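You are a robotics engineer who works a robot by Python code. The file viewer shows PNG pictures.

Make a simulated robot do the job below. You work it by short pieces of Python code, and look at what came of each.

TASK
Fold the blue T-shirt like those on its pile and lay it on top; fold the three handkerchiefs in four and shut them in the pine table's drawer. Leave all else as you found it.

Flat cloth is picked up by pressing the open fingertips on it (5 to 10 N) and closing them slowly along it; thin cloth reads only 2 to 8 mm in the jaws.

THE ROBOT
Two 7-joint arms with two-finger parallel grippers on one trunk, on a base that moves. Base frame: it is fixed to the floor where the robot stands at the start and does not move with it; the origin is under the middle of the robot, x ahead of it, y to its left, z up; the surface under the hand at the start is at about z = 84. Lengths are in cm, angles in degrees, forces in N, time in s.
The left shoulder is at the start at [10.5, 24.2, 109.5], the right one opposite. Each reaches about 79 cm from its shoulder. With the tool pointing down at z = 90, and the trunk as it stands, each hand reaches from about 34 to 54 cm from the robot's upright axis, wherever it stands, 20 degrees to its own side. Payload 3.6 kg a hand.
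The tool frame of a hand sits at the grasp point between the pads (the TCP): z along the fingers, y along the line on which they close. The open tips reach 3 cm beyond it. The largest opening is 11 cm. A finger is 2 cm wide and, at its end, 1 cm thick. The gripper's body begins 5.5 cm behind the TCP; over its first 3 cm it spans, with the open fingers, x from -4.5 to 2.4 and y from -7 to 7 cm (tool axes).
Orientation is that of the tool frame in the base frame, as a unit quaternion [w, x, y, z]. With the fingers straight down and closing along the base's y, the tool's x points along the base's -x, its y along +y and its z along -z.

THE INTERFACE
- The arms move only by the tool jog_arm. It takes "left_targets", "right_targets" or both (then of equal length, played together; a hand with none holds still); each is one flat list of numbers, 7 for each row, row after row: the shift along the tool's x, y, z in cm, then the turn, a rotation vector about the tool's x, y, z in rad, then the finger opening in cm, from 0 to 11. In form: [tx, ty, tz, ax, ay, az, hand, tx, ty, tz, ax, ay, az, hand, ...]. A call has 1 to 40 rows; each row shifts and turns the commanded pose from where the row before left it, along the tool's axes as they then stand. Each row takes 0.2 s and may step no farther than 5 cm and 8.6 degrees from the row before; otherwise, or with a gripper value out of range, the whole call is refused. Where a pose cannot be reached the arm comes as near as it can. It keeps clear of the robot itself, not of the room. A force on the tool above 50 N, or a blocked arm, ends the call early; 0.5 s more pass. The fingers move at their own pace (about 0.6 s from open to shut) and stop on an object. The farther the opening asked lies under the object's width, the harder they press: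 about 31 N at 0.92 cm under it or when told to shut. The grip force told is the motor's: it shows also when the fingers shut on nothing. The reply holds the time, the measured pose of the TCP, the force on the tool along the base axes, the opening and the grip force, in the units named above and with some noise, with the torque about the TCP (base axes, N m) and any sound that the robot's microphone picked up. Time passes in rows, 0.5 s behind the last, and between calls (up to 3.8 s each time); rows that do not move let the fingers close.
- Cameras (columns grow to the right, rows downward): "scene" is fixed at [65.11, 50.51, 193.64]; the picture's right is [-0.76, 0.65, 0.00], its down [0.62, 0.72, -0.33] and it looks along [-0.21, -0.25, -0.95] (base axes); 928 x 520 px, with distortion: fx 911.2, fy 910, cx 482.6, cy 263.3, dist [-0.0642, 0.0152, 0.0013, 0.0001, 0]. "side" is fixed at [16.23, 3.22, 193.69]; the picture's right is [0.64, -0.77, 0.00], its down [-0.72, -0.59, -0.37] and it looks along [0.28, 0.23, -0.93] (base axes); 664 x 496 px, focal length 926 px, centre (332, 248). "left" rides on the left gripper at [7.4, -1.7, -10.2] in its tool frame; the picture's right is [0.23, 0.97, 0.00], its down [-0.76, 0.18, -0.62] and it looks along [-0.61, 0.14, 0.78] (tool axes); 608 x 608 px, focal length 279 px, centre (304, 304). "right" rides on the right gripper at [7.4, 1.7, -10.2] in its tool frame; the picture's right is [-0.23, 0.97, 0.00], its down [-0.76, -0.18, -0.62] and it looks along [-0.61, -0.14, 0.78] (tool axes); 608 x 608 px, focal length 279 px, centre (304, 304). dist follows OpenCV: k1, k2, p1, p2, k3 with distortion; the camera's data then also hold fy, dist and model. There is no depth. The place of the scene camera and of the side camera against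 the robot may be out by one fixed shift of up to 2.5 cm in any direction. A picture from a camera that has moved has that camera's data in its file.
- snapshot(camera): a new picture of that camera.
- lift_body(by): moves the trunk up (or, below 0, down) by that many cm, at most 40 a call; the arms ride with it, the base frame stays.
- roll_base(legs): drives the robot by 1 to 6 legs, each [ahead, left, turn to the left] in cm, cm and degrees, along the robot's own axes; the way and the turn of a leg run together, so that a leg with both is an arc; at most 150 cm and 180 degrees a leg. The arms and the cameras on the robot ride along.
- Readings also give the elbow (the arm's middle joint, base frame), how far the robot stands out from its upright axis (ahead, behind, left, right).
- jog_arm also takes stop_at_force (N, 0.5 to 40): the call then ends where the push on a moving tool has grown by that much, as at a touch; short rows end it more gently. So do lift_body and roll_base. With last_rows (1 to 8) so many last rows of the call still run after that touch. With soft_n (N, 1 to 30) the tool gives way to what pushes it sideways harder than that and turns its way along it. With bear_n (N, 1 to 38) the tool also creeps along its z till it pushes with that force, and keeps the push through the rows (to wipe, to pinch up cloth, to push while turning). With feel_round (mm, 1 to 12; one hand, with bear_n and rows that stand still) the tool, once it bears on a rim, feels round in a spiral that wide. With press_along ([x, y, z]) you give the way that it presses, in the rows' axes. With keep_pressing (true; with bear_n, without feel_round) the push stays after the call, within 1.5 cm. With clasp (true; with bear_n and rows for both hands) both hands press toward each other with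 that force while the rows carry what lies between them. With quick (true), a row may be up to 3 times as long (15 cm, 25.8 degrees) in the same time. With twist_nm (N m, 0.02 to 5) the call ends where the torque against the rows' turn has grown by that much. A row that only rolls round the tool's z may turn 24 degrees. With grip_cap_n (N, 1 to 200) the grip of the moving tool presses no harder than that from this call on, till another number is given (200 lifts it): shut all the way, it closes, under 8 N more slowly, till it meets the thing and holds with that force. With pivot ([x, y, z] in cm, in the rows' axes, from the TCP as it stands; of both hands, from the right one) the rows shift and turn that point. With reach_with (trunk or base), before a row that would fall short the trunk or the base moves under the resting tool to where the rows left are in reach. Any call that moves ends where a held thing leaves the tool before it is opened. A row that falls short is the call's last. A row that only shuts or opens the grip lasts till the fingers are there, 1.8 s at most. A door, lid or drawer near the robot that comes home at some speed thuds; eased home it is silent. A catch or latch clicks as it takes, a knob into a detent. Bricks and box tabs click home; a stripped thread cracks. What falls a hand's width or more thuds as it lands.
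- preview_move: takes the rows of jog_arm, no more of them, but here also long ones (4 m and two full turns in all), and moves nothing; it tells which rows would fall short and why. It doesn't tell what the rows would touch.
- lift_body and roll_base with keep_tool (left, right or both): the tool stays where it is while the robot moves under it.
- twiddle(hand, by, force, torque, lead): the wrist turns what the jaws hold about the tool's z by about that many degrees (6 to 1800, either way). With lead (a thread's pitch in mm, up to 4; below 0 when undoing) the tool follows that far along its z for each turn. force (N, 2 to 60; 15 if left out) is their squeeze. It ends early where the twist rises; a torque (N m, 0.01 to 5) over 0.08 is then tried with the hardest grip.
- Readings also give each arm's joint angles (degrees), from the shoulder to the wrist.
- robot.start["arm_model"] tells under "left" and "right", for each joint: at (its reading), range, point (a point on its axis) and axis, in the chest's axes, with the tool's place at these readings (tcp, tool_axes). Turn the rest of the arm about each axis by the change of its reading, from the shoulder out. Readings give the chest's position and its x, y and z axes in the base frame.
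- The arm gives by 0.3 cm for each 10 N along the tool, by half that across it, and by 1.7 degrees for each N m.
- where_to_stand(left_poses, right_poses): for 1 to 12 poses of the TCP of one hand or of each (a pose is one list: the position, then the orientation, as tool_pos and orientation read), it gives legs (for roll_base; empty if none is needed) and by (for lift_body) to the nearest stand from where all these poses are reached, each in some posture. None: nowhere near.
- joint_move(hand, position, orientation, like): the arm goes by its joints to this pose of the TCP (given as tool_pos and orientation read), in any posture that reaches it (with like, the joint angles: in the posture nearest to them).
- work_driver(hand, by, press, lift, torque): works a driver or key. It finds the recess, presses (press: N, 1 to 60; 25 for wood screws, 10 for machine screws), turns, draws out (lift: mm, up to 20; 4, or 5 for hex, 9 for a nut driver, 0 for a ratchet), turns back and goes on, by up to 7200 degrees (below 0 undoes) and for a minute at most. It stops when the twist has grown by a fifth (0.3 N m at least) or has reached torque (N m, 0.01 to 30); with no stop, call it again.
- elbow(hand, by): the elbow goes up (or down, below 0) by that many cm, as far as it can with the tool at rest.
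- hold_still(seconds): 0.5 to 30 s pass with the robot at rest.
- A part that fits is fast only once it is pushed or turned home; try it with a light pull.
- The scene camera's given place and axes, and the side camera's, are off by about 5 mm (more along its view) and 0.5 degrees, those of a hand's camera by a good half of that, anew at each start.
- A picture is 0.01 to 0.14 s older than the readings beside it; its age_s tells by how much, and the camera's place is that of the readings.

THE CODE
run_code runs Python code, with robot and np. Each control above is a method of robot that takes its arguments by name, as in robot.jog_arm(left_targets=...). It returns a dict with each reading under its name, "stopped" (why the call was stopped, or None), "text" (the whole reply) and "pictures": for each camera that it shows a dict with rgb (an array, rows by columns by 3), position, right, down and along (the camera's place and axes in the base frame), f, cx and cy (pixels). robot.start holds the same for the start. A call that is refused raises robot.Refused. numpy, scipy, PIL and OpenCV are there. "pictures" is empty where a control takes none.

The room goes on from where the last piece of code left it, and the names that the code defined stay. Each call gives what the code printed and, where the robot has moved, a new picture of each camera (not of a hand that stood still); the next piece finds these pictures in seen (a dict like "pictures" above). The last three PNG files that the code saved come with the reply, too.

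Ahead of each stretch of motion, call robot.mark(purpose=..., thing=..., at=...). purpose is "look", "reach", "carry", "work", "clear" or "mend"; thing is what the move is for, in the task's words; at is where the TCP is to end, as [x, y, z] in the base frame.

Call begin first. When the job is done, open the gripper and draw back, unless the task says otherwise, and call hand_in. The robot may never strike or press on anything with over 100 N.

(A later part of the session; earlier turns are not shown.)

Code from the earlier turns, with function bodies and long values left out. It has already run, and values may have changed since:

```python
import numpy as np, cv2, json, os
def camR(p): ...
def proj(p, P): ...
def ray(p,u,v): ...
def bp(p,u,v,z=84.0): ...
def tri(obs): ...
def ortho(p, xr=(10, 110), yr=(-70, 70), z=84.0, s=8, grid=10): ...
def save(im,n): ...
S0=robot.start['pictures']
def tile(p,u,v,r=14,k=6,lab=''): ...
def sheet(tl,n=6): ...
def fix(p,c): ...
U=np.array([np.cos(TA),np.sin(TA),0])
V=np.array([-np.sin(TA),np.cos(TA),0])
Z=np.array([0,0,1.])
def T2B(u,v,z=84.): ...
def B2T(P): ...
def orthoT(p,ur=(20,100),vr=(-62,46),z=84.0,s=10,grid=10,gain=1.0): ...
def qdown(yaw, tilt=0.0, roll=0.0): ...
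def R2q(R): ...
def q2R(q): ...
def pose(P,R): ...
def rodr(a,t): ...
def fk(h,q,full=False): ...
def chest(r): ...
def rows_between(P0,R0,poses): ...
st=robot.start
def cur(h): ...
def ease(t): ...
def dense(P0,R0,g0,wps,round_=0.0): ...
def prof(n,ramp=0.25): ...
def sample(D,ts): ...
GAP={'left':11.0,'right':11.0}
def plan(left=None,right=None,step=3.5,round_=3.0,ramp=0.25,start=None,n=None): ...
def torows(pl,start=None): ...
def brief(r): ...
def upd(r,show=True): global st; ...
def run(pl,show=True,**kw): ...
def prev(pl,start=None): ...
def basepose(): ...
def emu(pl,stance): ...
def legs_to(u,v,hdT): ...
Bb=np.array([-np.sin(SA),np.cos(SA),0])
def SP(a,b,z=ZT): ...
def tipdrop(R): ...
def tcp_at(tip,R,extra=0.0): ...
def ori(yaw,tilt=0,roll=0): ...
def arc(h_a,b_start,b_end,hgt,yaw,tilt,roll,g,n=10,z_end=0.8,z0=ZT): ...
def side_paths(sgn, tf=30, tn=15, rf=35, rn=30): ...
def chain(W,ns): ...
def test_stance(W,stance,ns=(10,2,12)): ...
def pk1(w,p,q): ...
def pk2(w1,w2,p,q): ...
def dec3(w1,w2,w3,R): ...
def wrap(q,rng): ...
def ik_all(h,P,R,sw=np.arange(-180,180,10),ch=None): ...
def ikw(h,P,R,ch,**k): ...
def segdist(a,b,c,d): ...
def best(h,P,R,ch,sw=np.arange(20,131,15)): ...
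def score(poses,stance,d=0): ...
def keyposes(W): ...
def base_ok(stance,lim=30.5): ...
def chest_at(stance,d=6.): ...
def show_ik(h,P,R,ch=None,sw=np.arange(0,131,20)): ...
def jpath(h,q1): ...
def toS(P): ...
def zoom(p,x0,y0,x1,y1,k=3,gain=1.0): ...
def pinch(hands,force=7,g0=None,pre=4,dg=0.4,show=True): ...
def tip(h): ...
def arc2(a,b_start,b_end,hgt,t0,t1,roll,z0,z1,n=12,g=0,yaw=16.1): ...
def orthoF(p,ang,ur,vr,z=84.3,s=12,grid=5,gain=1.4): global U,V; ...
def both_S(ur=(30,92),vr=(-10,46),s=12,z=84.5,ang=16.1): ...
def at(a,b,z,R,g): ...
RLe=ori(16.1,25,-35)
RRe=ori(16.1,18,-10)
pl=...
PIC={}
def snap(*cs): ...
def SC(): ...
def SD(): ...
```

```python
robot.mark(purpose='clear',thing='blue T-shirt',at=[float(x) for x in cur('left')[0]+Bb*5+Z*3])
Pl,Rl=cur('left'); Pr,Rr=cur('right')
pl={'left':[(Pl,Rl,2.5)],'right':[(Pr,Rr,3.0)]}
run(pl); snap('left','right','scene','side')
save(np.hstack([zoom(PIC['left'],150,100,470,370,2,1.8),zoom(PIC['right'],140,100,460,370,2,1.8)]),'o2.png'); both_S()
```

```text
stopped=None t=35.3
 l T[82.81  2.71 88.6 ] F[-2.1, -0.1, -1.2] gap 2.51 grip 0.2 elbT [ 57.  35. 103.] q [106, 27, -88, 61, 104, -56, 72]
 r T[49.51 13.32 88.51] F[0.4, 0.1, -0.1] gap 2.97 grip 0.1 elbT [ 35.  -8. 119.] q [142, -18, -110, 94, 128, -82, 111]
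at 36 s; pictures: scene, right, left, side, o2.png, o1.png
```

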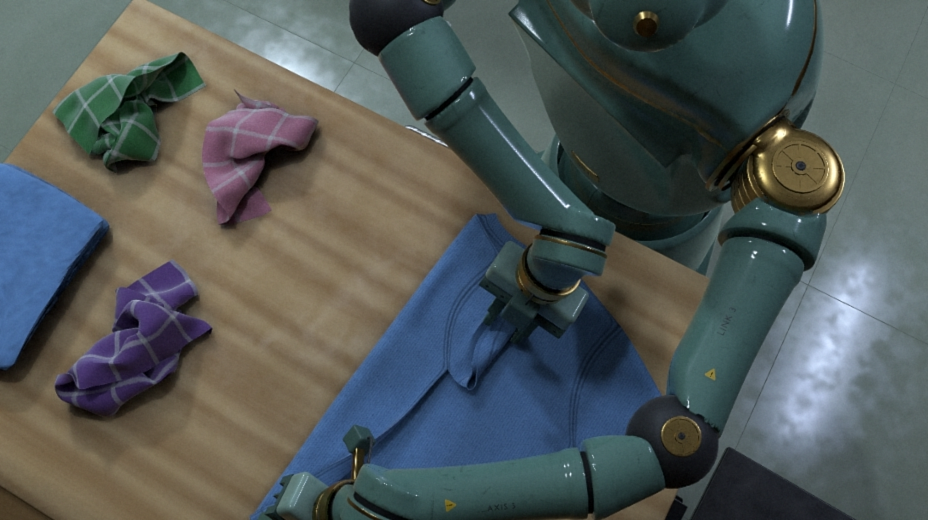

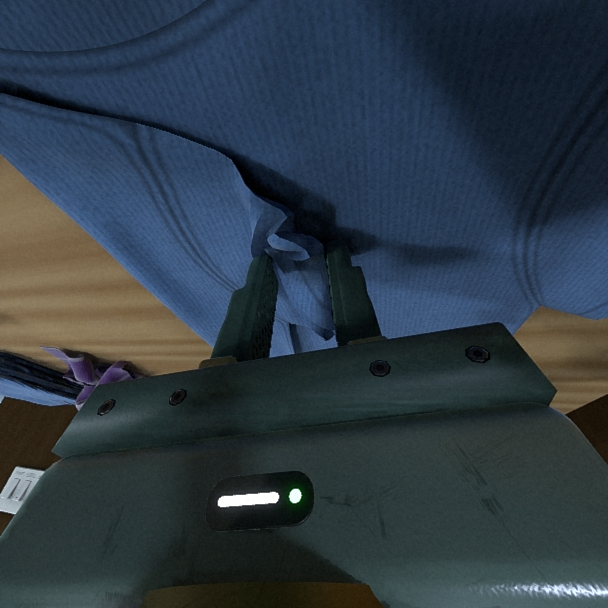

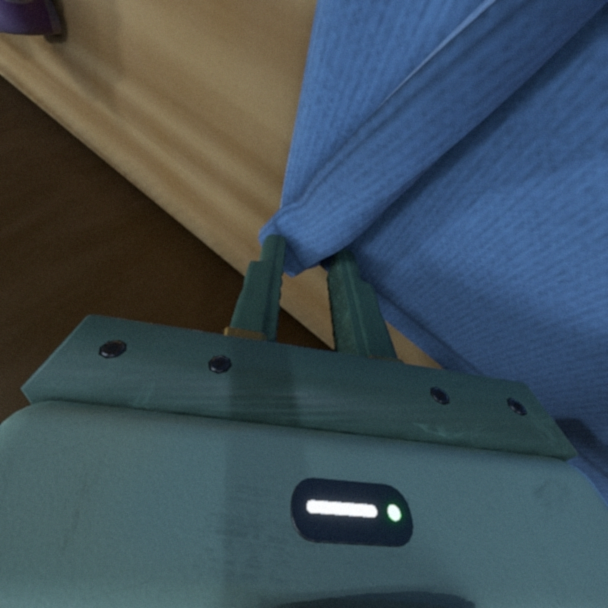

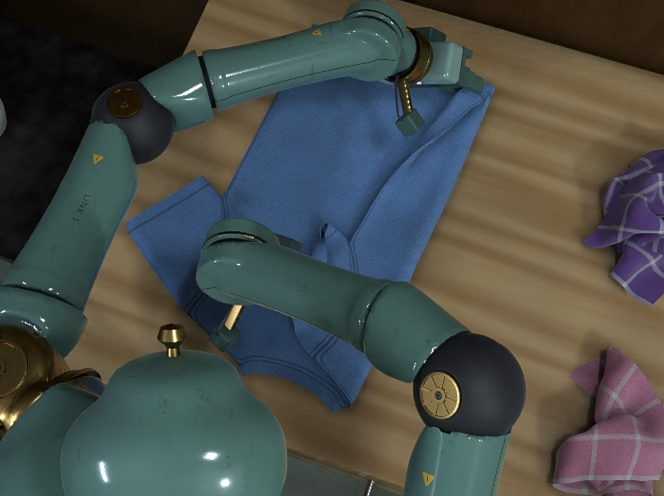

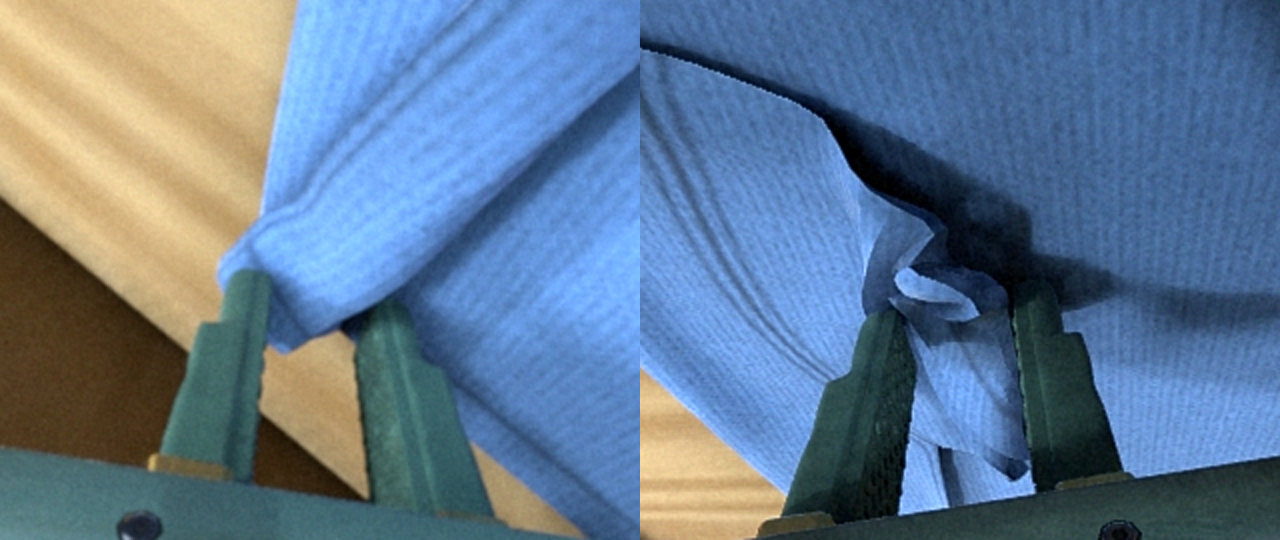

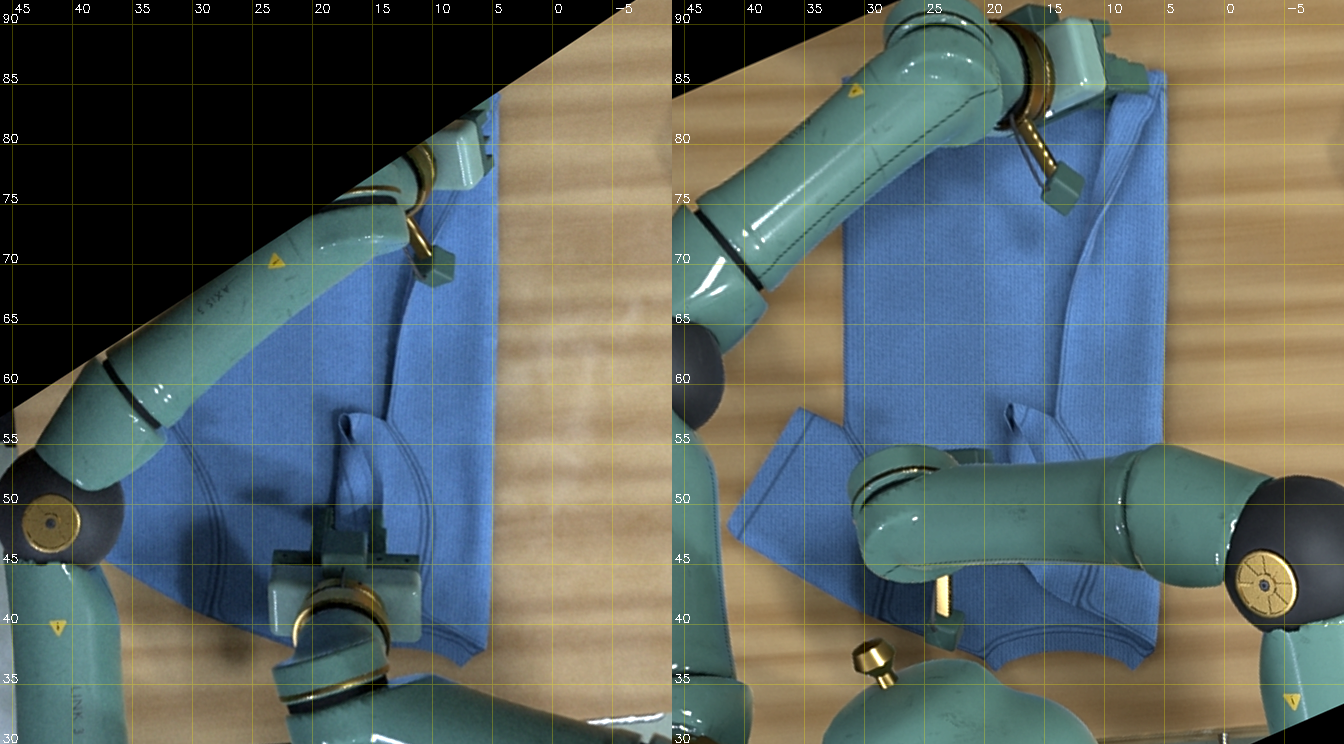

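```python
R1=ori(16.1,27,-10); R2=ori(16.1,18,0)
pl=plan(left=[at(83.5,9.5,85.5,ori(16.1,26,-20),3),at(83.5,14,85.4,R1,3.5),at(83,16,90,R1,4)],right=[at(49.2,19,85.3,ori(16.1,18,-4),3.5),at(49.2,22.5,85.3,R2,4),at(49,22.5,91,ori(16.1,18,5),4)],n=12,round_=1.5)
t=prev(pl); print(t)
if t.startswith('every'): run(pl); snap(); both_S()
```

```text
every row is in reach
stopped=None t=38.7
 l T[82.61  9.73 93.14] F[-0.4, 0.2, -0.8] gap 4.10 grip 0.1 elbT [ 56.  36. 108.] q [119, 28, -97, 65, 106, -81, 81]
 r T[49.76 18.26 94.2 ] F[0.1, -0.3, 0.1] gap 3.98 grip 0.1 elbT [ 35.  -9. 120.] q [143, -15, -101, 91, 128, -78, 111]
at 39 s; pictures: scene, right, left, side, o1.png
```

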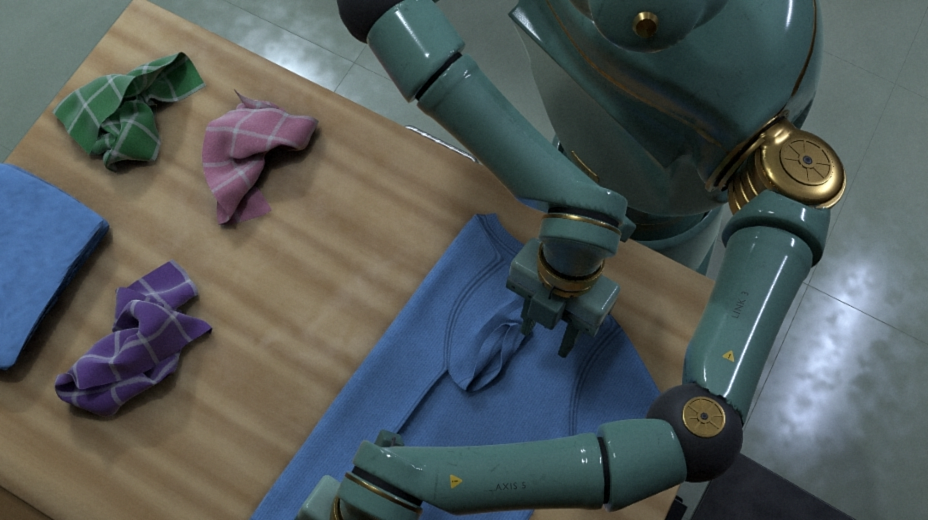

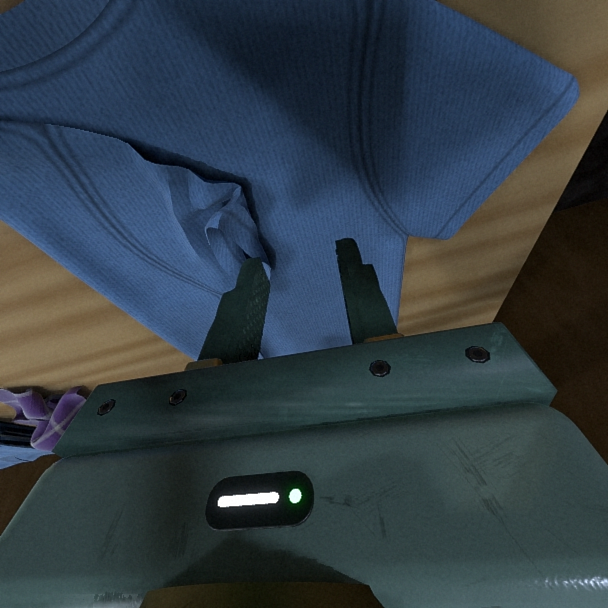

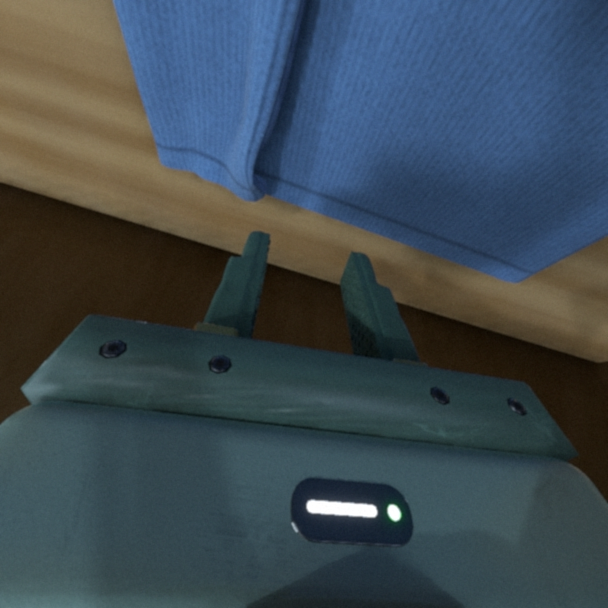

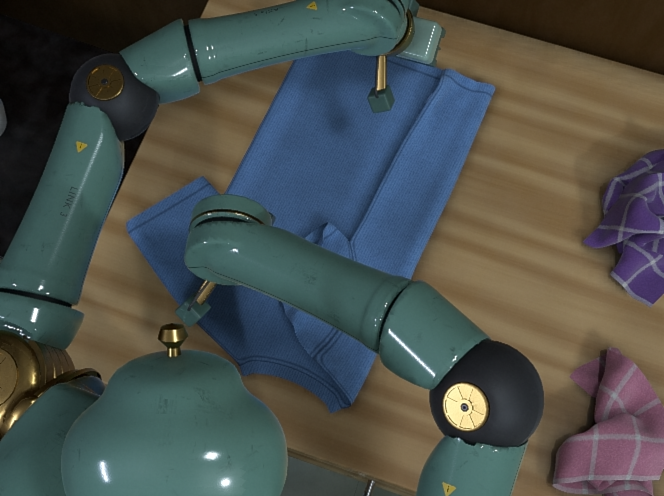

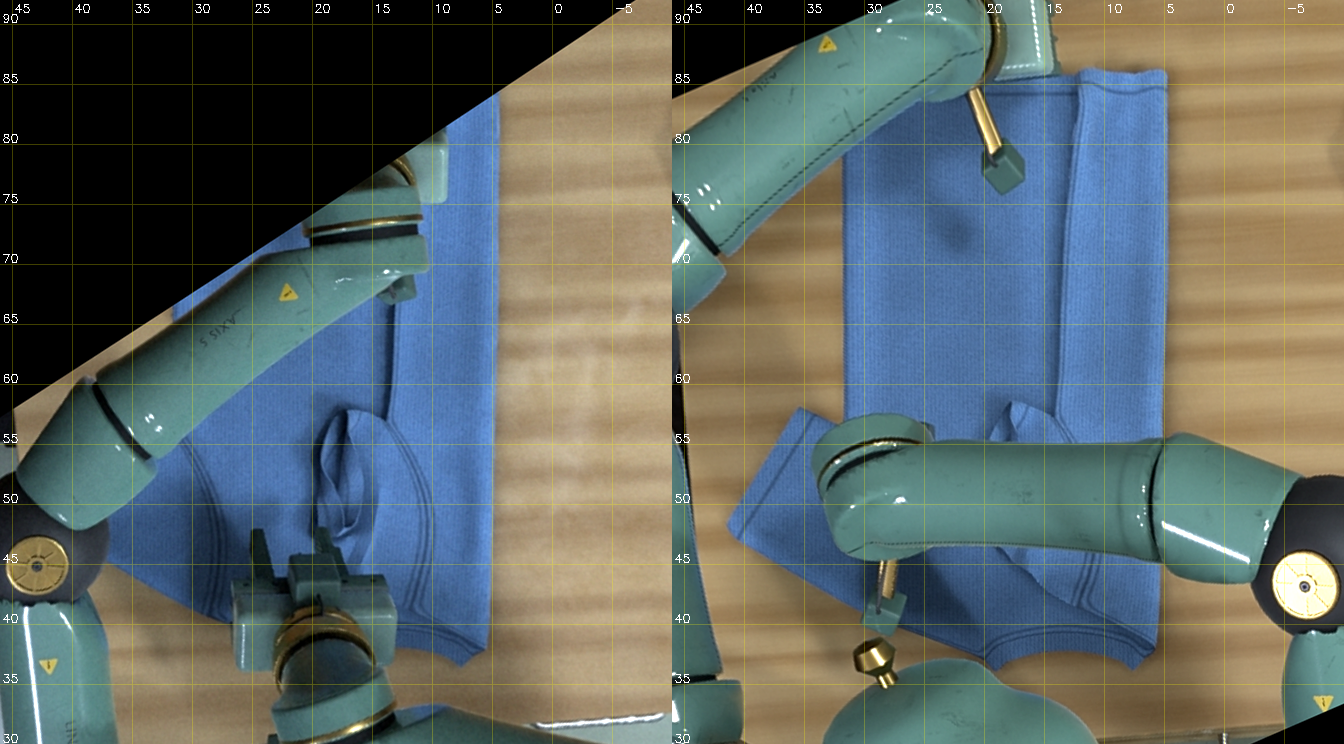

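```python
snap('right')
save(np.hstack([zoom(PIC['right'],120,110,320,330,4,2.2),zoom(SC(),440,290,540,400,8,1.8)]),'o2.png')
save(orthoF(PIC['right'],16.1,(38,62),(4,28),85,36,2,2.0),'o3.png')
```

```text
at 39 s; pictures: o2.png, o3.png
```

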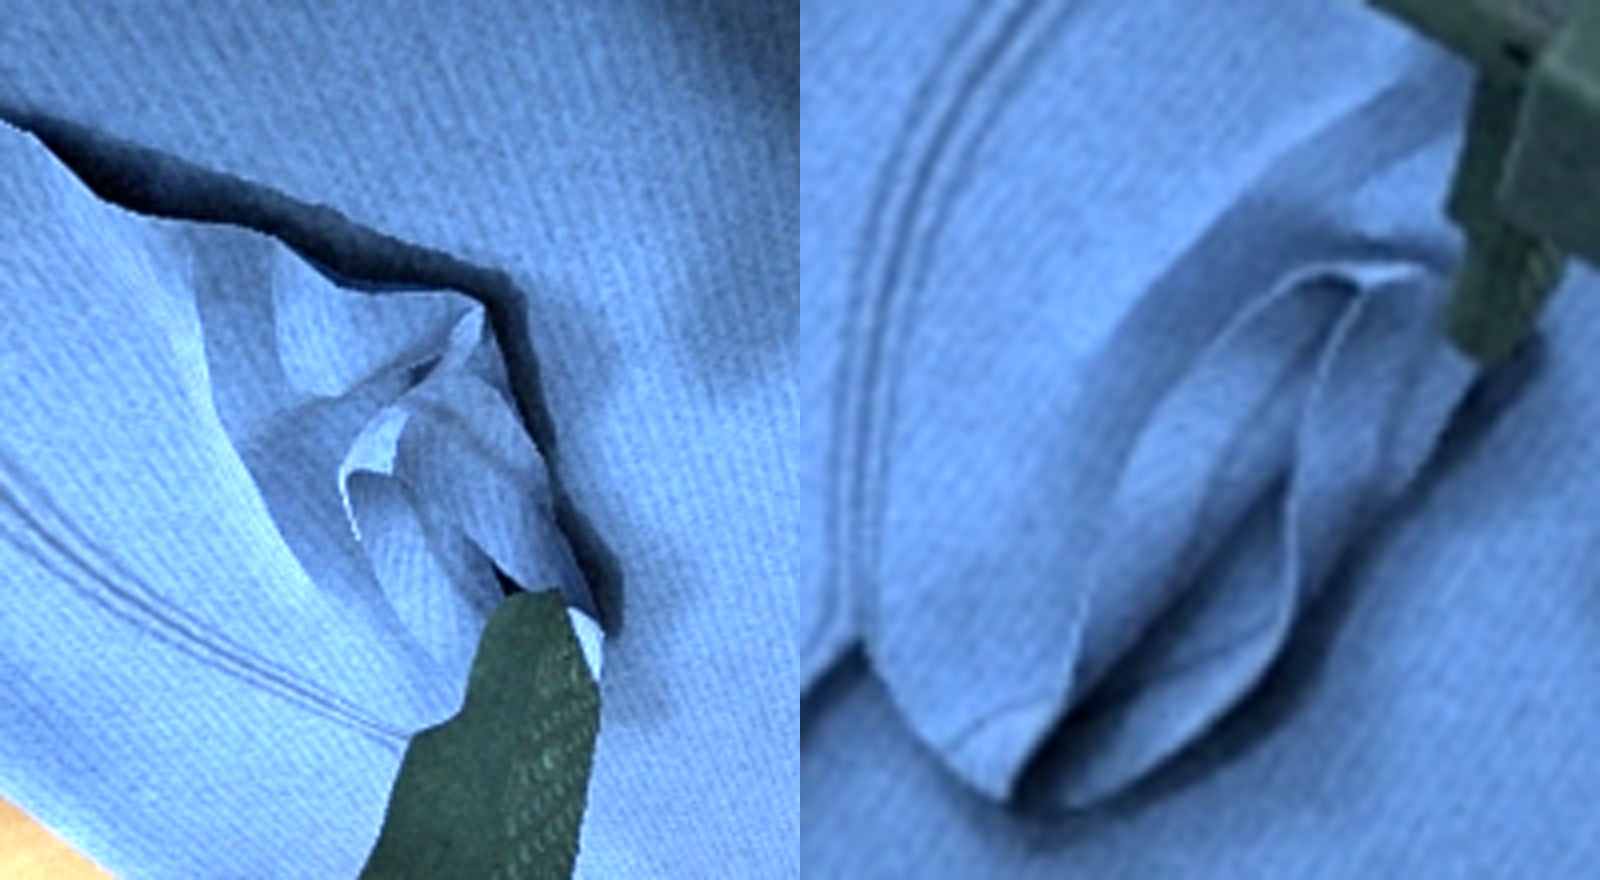

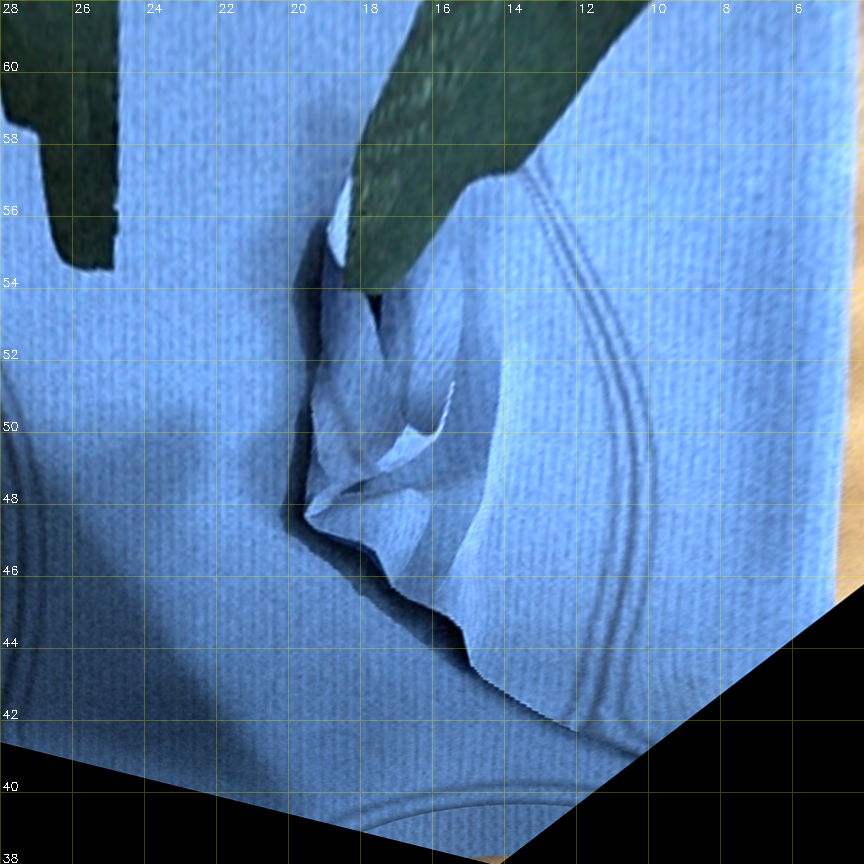

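```python
robot.mark(purpose='work',thing='blue T-shirt, smooth the right cuff',at=[float(x) for x in SP(50,24,88)])
pl=plan(right=[at(50.3,13,89.5,ori(16.1,18,0),0.6),at(50.3,11.8,85.3,ori(16.1,18,0),0.6),at(50.2,14,85.0,ori(16.1,18,0),0.6),at(49.5,23.5,85.0,ori(16.1,18,6),0.6),at(49.5,24,90,ori(16.1,18,8),2)],step=1.8,round_=1.0)
t=prev(pl); print(t)
if t.startswith('every'):
    run(pl,stop_at_force=6); snap('scene','side','right'); both_S(); save(orthoF(PIC['right'],16.1,(38,62),(4,28),85,30,2,2.0),'o3.png')
```

```text
every row is in reach
stopped=None t=50.8
 l T[82.6   9.73 93.14] F[-0.6, 0.2, -0.8] gap 4.10 grip 0.1 elbT [ 56.  36. 108.] q [119, 28, -97, 65, 106, -81, 81]
 r T[50.32 19.52 93.19] F[0.1, 0.0, 0.2] gap 1.90 grip 0.1 elbT [ 36.  -9. 118.] q [139, -15, -100, 91, 123, -76, 111]
at 51 s; pictures: scene, right, side, o1.png, o3.png
```

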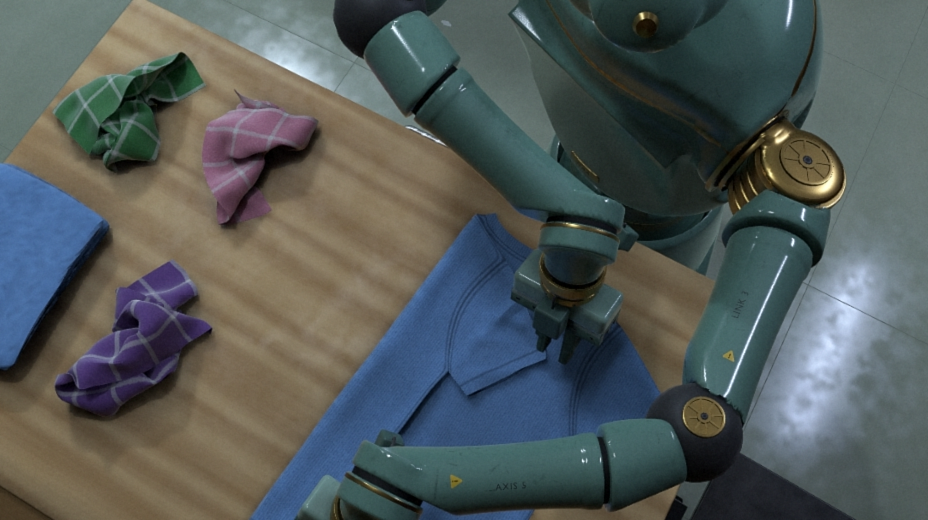

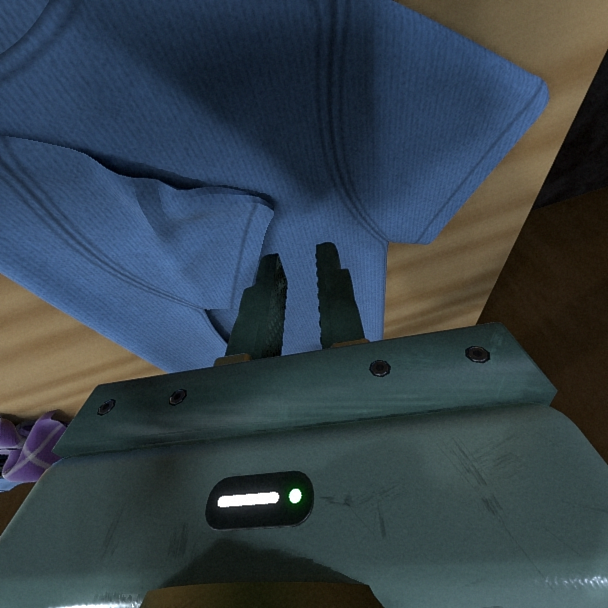

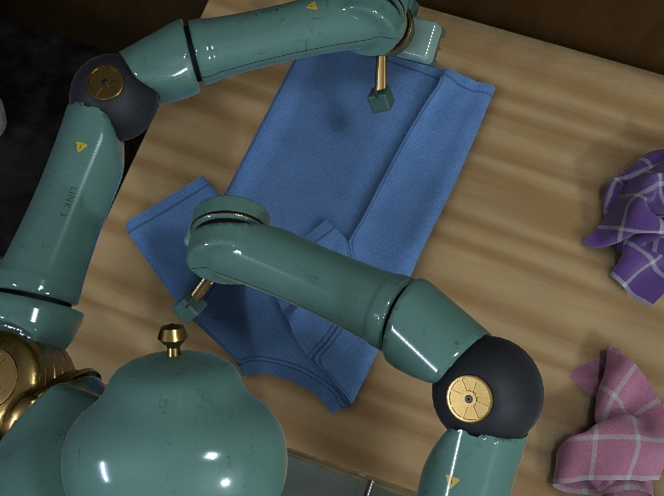

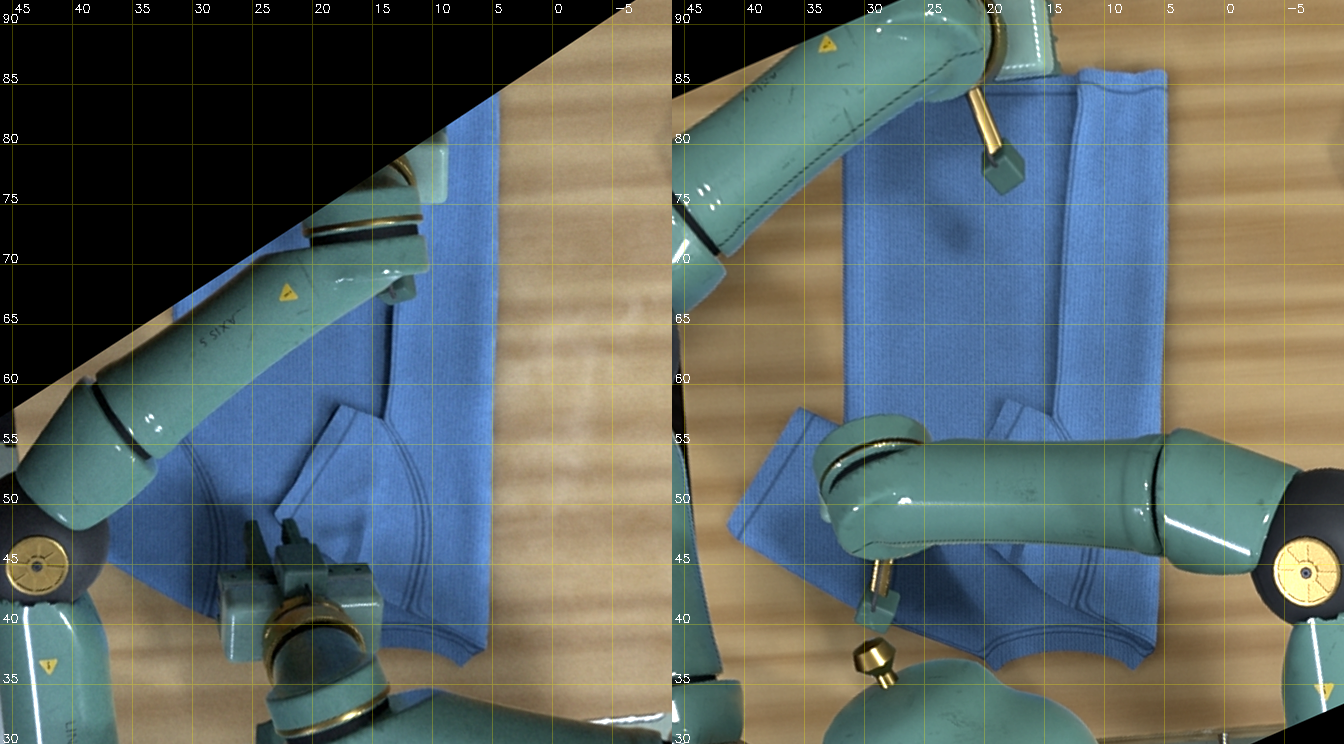

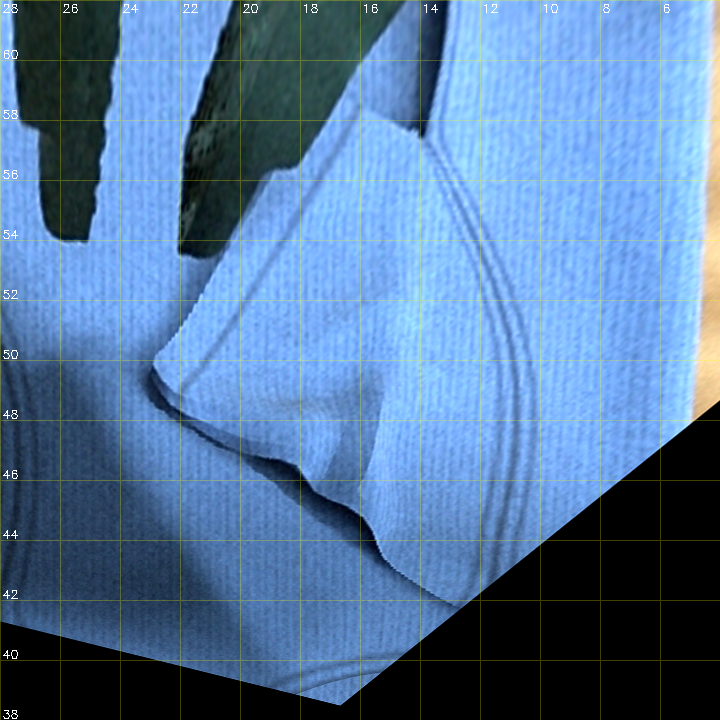

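```python
lc2=dict(S0['left']); lc2['position']=np.array(S0['left']['position'])+np.array([31.15-32.89,63.73-46.56,100-105.95])
print('plant',B2T(tri([(S0['left'],578,247),(lc2,492,247)])[0]).round(0))
def keyL(tf=38,tn=18,rf=35,rn=10):
    def pr(a,b,z,R): return at(a,b,z,R,0)[:2]
    return [{'right':pr(83.3,29,84.2,ori(16.1,tf)),'left':pr(49.4,38,84.2,ori(16.1,tn))},
            {'right':pr(83.3,25.5,88,ori(16.1,tf-7,rf/2)),'left':pr(49.4,26,96,ori(16.1,tn,rn/2))},
            {'right':pr(83.3,21.5,85.5,ori(16.1,25,rf)),'left':pr(49.4,13,85.5,ori(16.1,tn,rn))},
            {'right':pr(83.3,16,85.5,ori(16.1,27,10)),'left':pr(49.4,6.5,85.5,ori(16.1,tn,-3))}]
res=[]
for u in (5,7,9):
    for v in (2,5,8,11,14):
        for hd in (0,4,8,12,16,20):
            if base_ok((u,v,hd)): res.append((score(keyL(),(u,v,hd),6),(u,v,hd)))
res=[r for r in res if r[0][0]>0]; res.sort(key=lambda r:-min(r[0][0],r[0][1]-10)); print([(float(a),float(b),c) for (a,b),c in res[:14]])
```

```text
plant [65. 71. 77.]
[(15.6, 21.1, (9, 2, 20)), (15.6, 20.7, (7, 2, 20)), (14.5, 20.1, (9, 5, 16)), (14.1, 19.5, (7, 5, 16)), (10.1, 19.2, (9, 5, 20)), (10.1, 19.0, (7, 5, 20)), (10.2, 18.8, (9, 8, 12)), (9.8, 18.6, (5, 5, 20)), (12.1, 18.3, (7, 8, 12)), (9.0, 18.1, (9, 8, 16)), (9.2, 17.9, (7, 8, 16)), (7.7, 21.6, (9, 2, 16)), (9.2, 17.4, (5, 8, 16)), (8.0, 17.0, (9, 11, 12))]
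at 51 s; pictures: none, as the robot has not moved
```

```python
def goto(u,v,hd,**kw):
    dx,dy,t=legs_to(u,v,hd); th=np.radians(t)
    if abs(th)>1e-3:
        Vm=np.array([[np.sin(th),-(1-np.cos(th))],[1-np.cos(th),np.sin(th)]])/th; dx,dy=np.linalg.solve(Vm,[dx,dy])
    r=upd(robot.roll_base(legs=[[float(dx),float(dy),float(t)]],**kw),False); b,h=basepose(); print('base',B2T(b).round(1),round(h-20.8,1),r['stopped']); return r
RN=ori(16.1,18); PN=tcp_at(SP(49.4,38.0,84.1),RN); RF=ori(16.1,36); PF=tcp_at(SP(83.3,29.1,84.2),RF)
robot.mark(purpose='reach',thing='blue T-shirt, left sleeve and hem corner',at=[float(x) for x in PN])
goto(8,4,17); print(brief(st))
pl=plan(left=[(cur('left')[0]*0.5+PN*0.5+Z*5,ori(35,22),4),(PN+Z*3.5,RN,4)],right=[(cur('right')[0]*0.5+PF*0.5+Z*4-Bb*5,ori(35,28),4),(PF+Z*3.5,RF,4)],round_=6)
t=prev(pl); print(t)
if t.startswith('every'): run(pl)
```

```text
base [8.1 4.2 0. ] 18.4 None
stopped=None t=53.1
 l T[72.98 48.05 93.13] F[-0.6, -0.3, -0.7] gap 4.10 grip 0.0 elbT [ 36.  52. 108.] q [119, 28, -97, 65, 106, -81, 81]
 r T[41.7  35.29 93.17] F[0.1, -0.1, 0.5] gap 1.90 grip 0.0 elbT [ 49.   4. 118.] q [139, -15, -100, 91, 123, -76, 111]
every row is in reach
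stopped=None t=56.5
 l T[51.37 33.92 90.77] F[-0.6, -0.4, -0.6] gap 4.10 grip 0.1 elbT [ 28.  58. 110.] q [125, 45, -99, 124, 114, -91, 83]
 r T[83.6  22.19 90.69] F[0.7, -0.1, -1.2] gap 3.91 grip 0.2 elbT [ 55.   0. 109.] q [120, -6, -119, 39, 109, -80, 94]
at 56 s; pictures: scene, right, left, side
```

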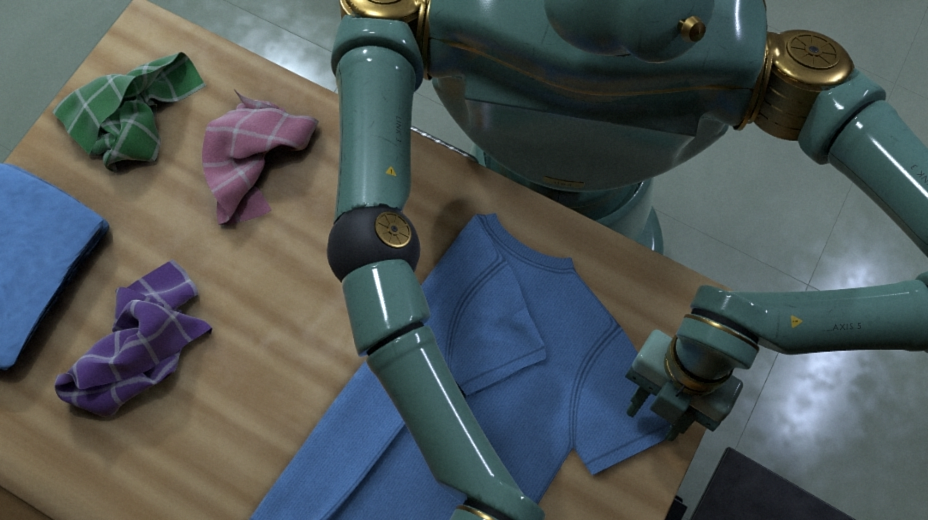

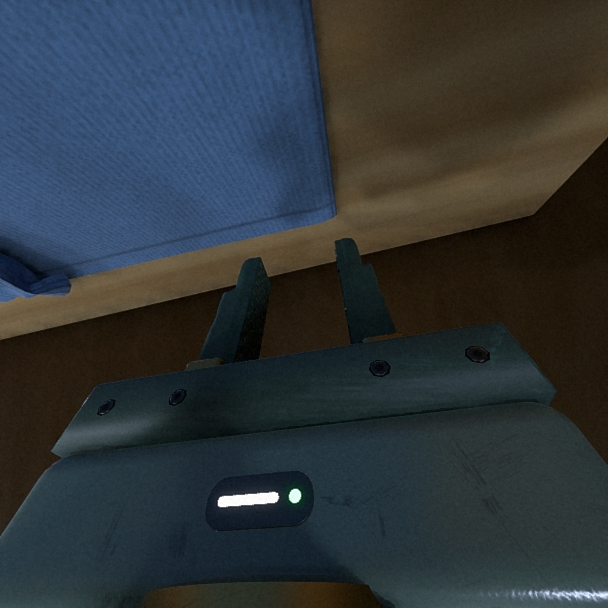

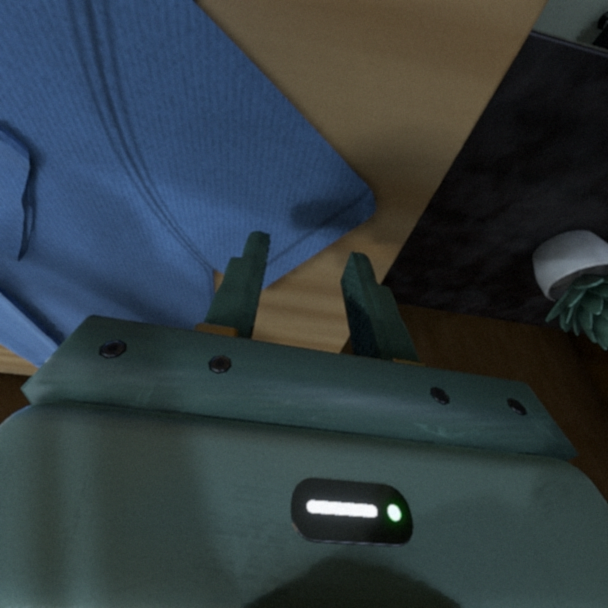

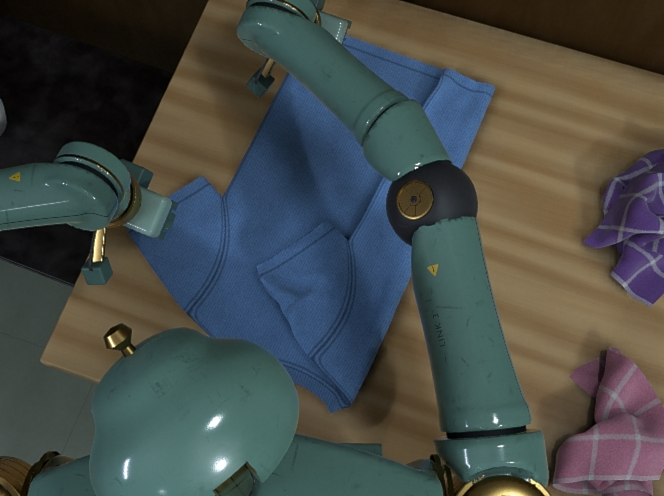

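```python
print('J',toS(bp(seen['right'],337,217,84.2)),'A',toS(bp(seen['left'],376,203,84.2)),toS(bp(seen['left'],373,217,84.2)), 'right sleeve tip',toS(bp(seen['left'],28,152,85)))
print(toS(tip('left')),toS(tip('right')))
```

```text
J [86.47 31.18 84.2 ] A [47.47 41.63 84.2 ] [48.42 41.86 84.2 ] right sleeve tip [48.73 23.32 85.  ]
[49.34 38.01 87.67] [83.27 28.97 87.8 ]
at 56 s; pictures: none, as the robot has not moved
```

```python
def pinch(hands,force=7,pre=3,steps=None,show=True):
    kw={}; d=np.mean([cur(h)[1].T@(-Z) for h in hands],0); d/=np.linalg.norm(d)
    n=steps or max(2,int(np.ceil(max(GAP[h] for h in hands)/0.7)))
    for h in hands:
        gs=[GAP[h]]*pre+list(np.linspace(GAP[h],0,n+1)[1:])+[0]
        kw[h+'_targets']=[float(x) for g in gs for x in (0,0,0,0,0,0,g)]
    r=upd(robot.jog_arm(bear_n=force,press_along=[float(x) for x in d],**kw),show)
    for h in hands: GAP[h]=0.0
    return r
GAP['left']=GAP['right']=4.0
robot.mark(purpose='reach',thing='blue T-shirt, left sleeve and hem corner',at=[float(x) for x in PN])
run(plan(left=[at(49.3,38.3,84.7,RN,4)],right=[at(83.6,28.7,84.7,RF,4)],step=1.2),stop_at_force=5)
r=pinch(['left','right']); print(toS(tip('left')),toS(tip('right'))); snap(); both_S()
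```

```text
stopped=None t=58.8
 l T[51.41 34.17 87.74] F[-0.5, -0.4, -0.6] gap 3.79 grip 0.0 elbT [ 28.  58. 108.] q [121, 46, -100, 125, 108, -88, 83]
 r T[83.89 21.88 87.62] F[0.8, -0.1, -0.5] gap 3.91 grip 0.0 elbT [ 55.  -0. 107.] q [118, -5, -120, 39, 107, -77, 95]
stopped=None t=61.4
 l T[51.2  34.07 87.52] F[-0.3, 0.1, 7.9] gap 0.22 grip 28.8 elbT [ 28.  58. 108.] q [121, 46, -100, 126, 106, -88, 84]
 r T[83.97 21.89 87.13] F[0.7, -0.7, 5.9] gap 0.32 grip 20.6 elbT [ 55.   0. 106.] q [116, -6, -119, 38, 106, -77, 95]
[49.2  38.16 84.42] [83.67 28.68 84.24]
at 62 s; pictures: scene, right, left, side, o1.png
```

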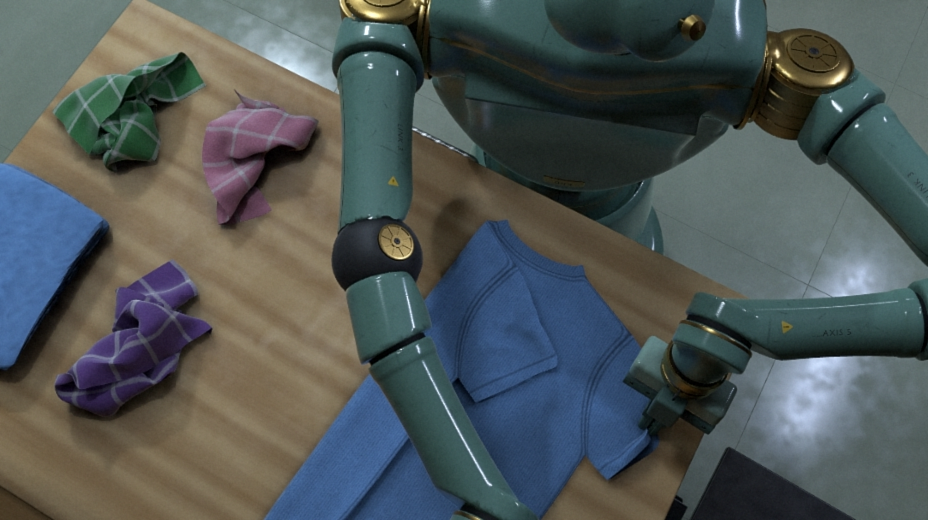

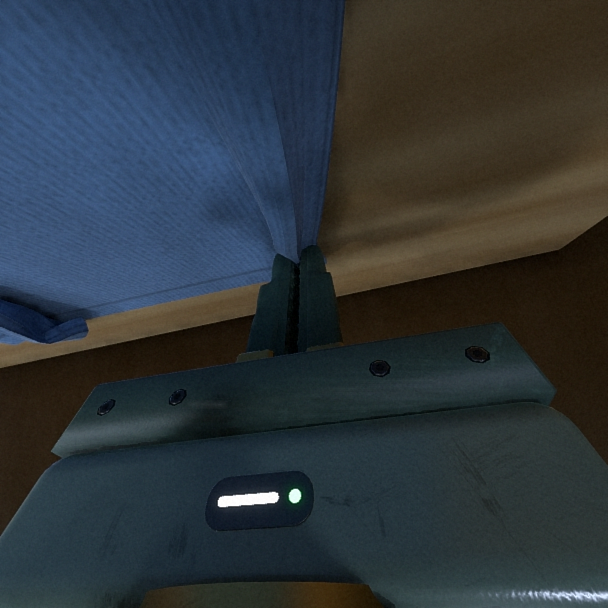

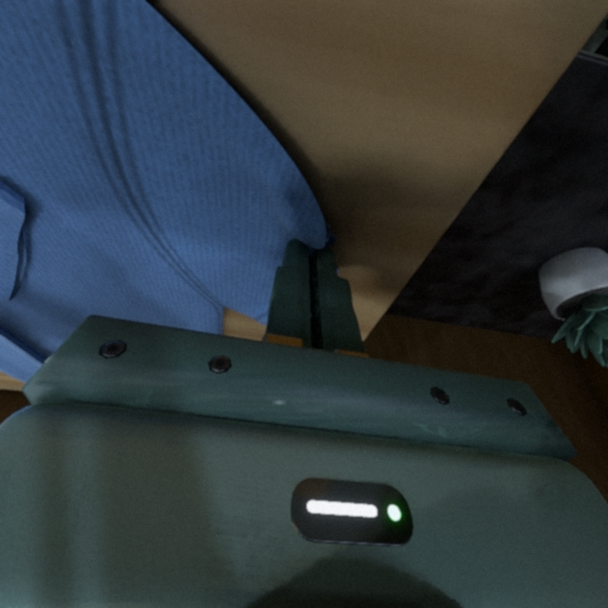

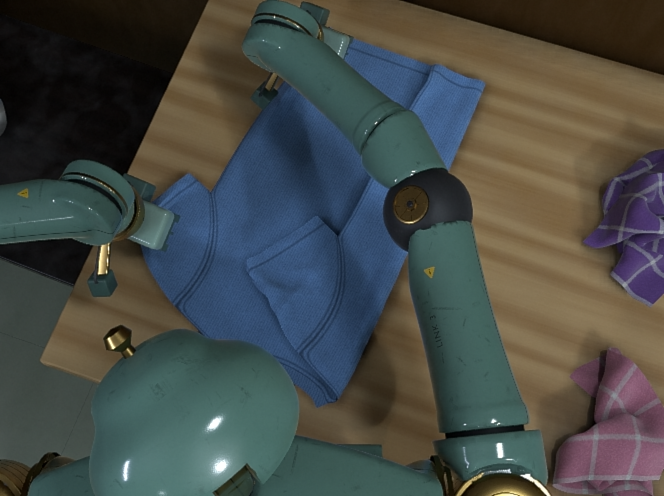

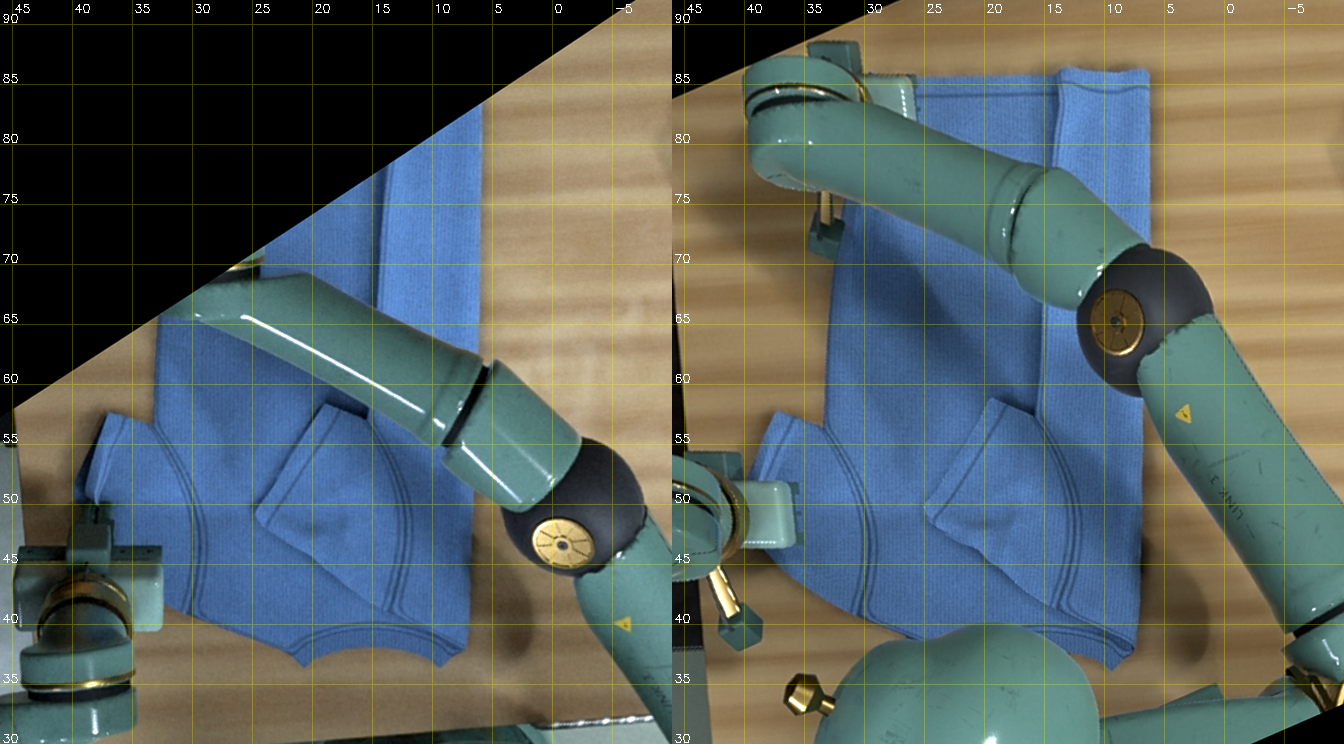

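```python
tl_,tr_=toS(tip('left')),toS(tip('right'))
WR=arc2(tr_[0],tr_[1],21.1,3.4,36,25,33,tr_[2],85.6); WL=arc2(tl_[0],tl_[1],15.8,9.3,18,18,20,tl_[2],85.9)
pl=plan(left=WL,right=WR,n=26,round_=0); t=prev(pl); print(t)
if t.startswith('every'):
    robot.mark(purpose='work',thing='blue T-shirt, fold the left side in',at=[float(x) for x in pl['left'][-1][0]])
    run(pl); snap(); both_S()
```

```text
every row is in reach
stopped=None t=67.1
 l T[49.4  10.93 88.85] F[0.0, 0.3, -0.5] gap 0.22 grip 28.3 elbT [ 40.  31. 119.] q [140, -11, -106, 108, 126, -96, 116]
 r T[83.91 12.83 88.26] F[0.4, -0.4, 0.4] gap 0.29 grip 20.8 elbT [ 59. -19. 108.] q [119, 31, -110, 76, 100, -47, 92]
at 67 s; pictures: scene, right, left, side, o1.png
```

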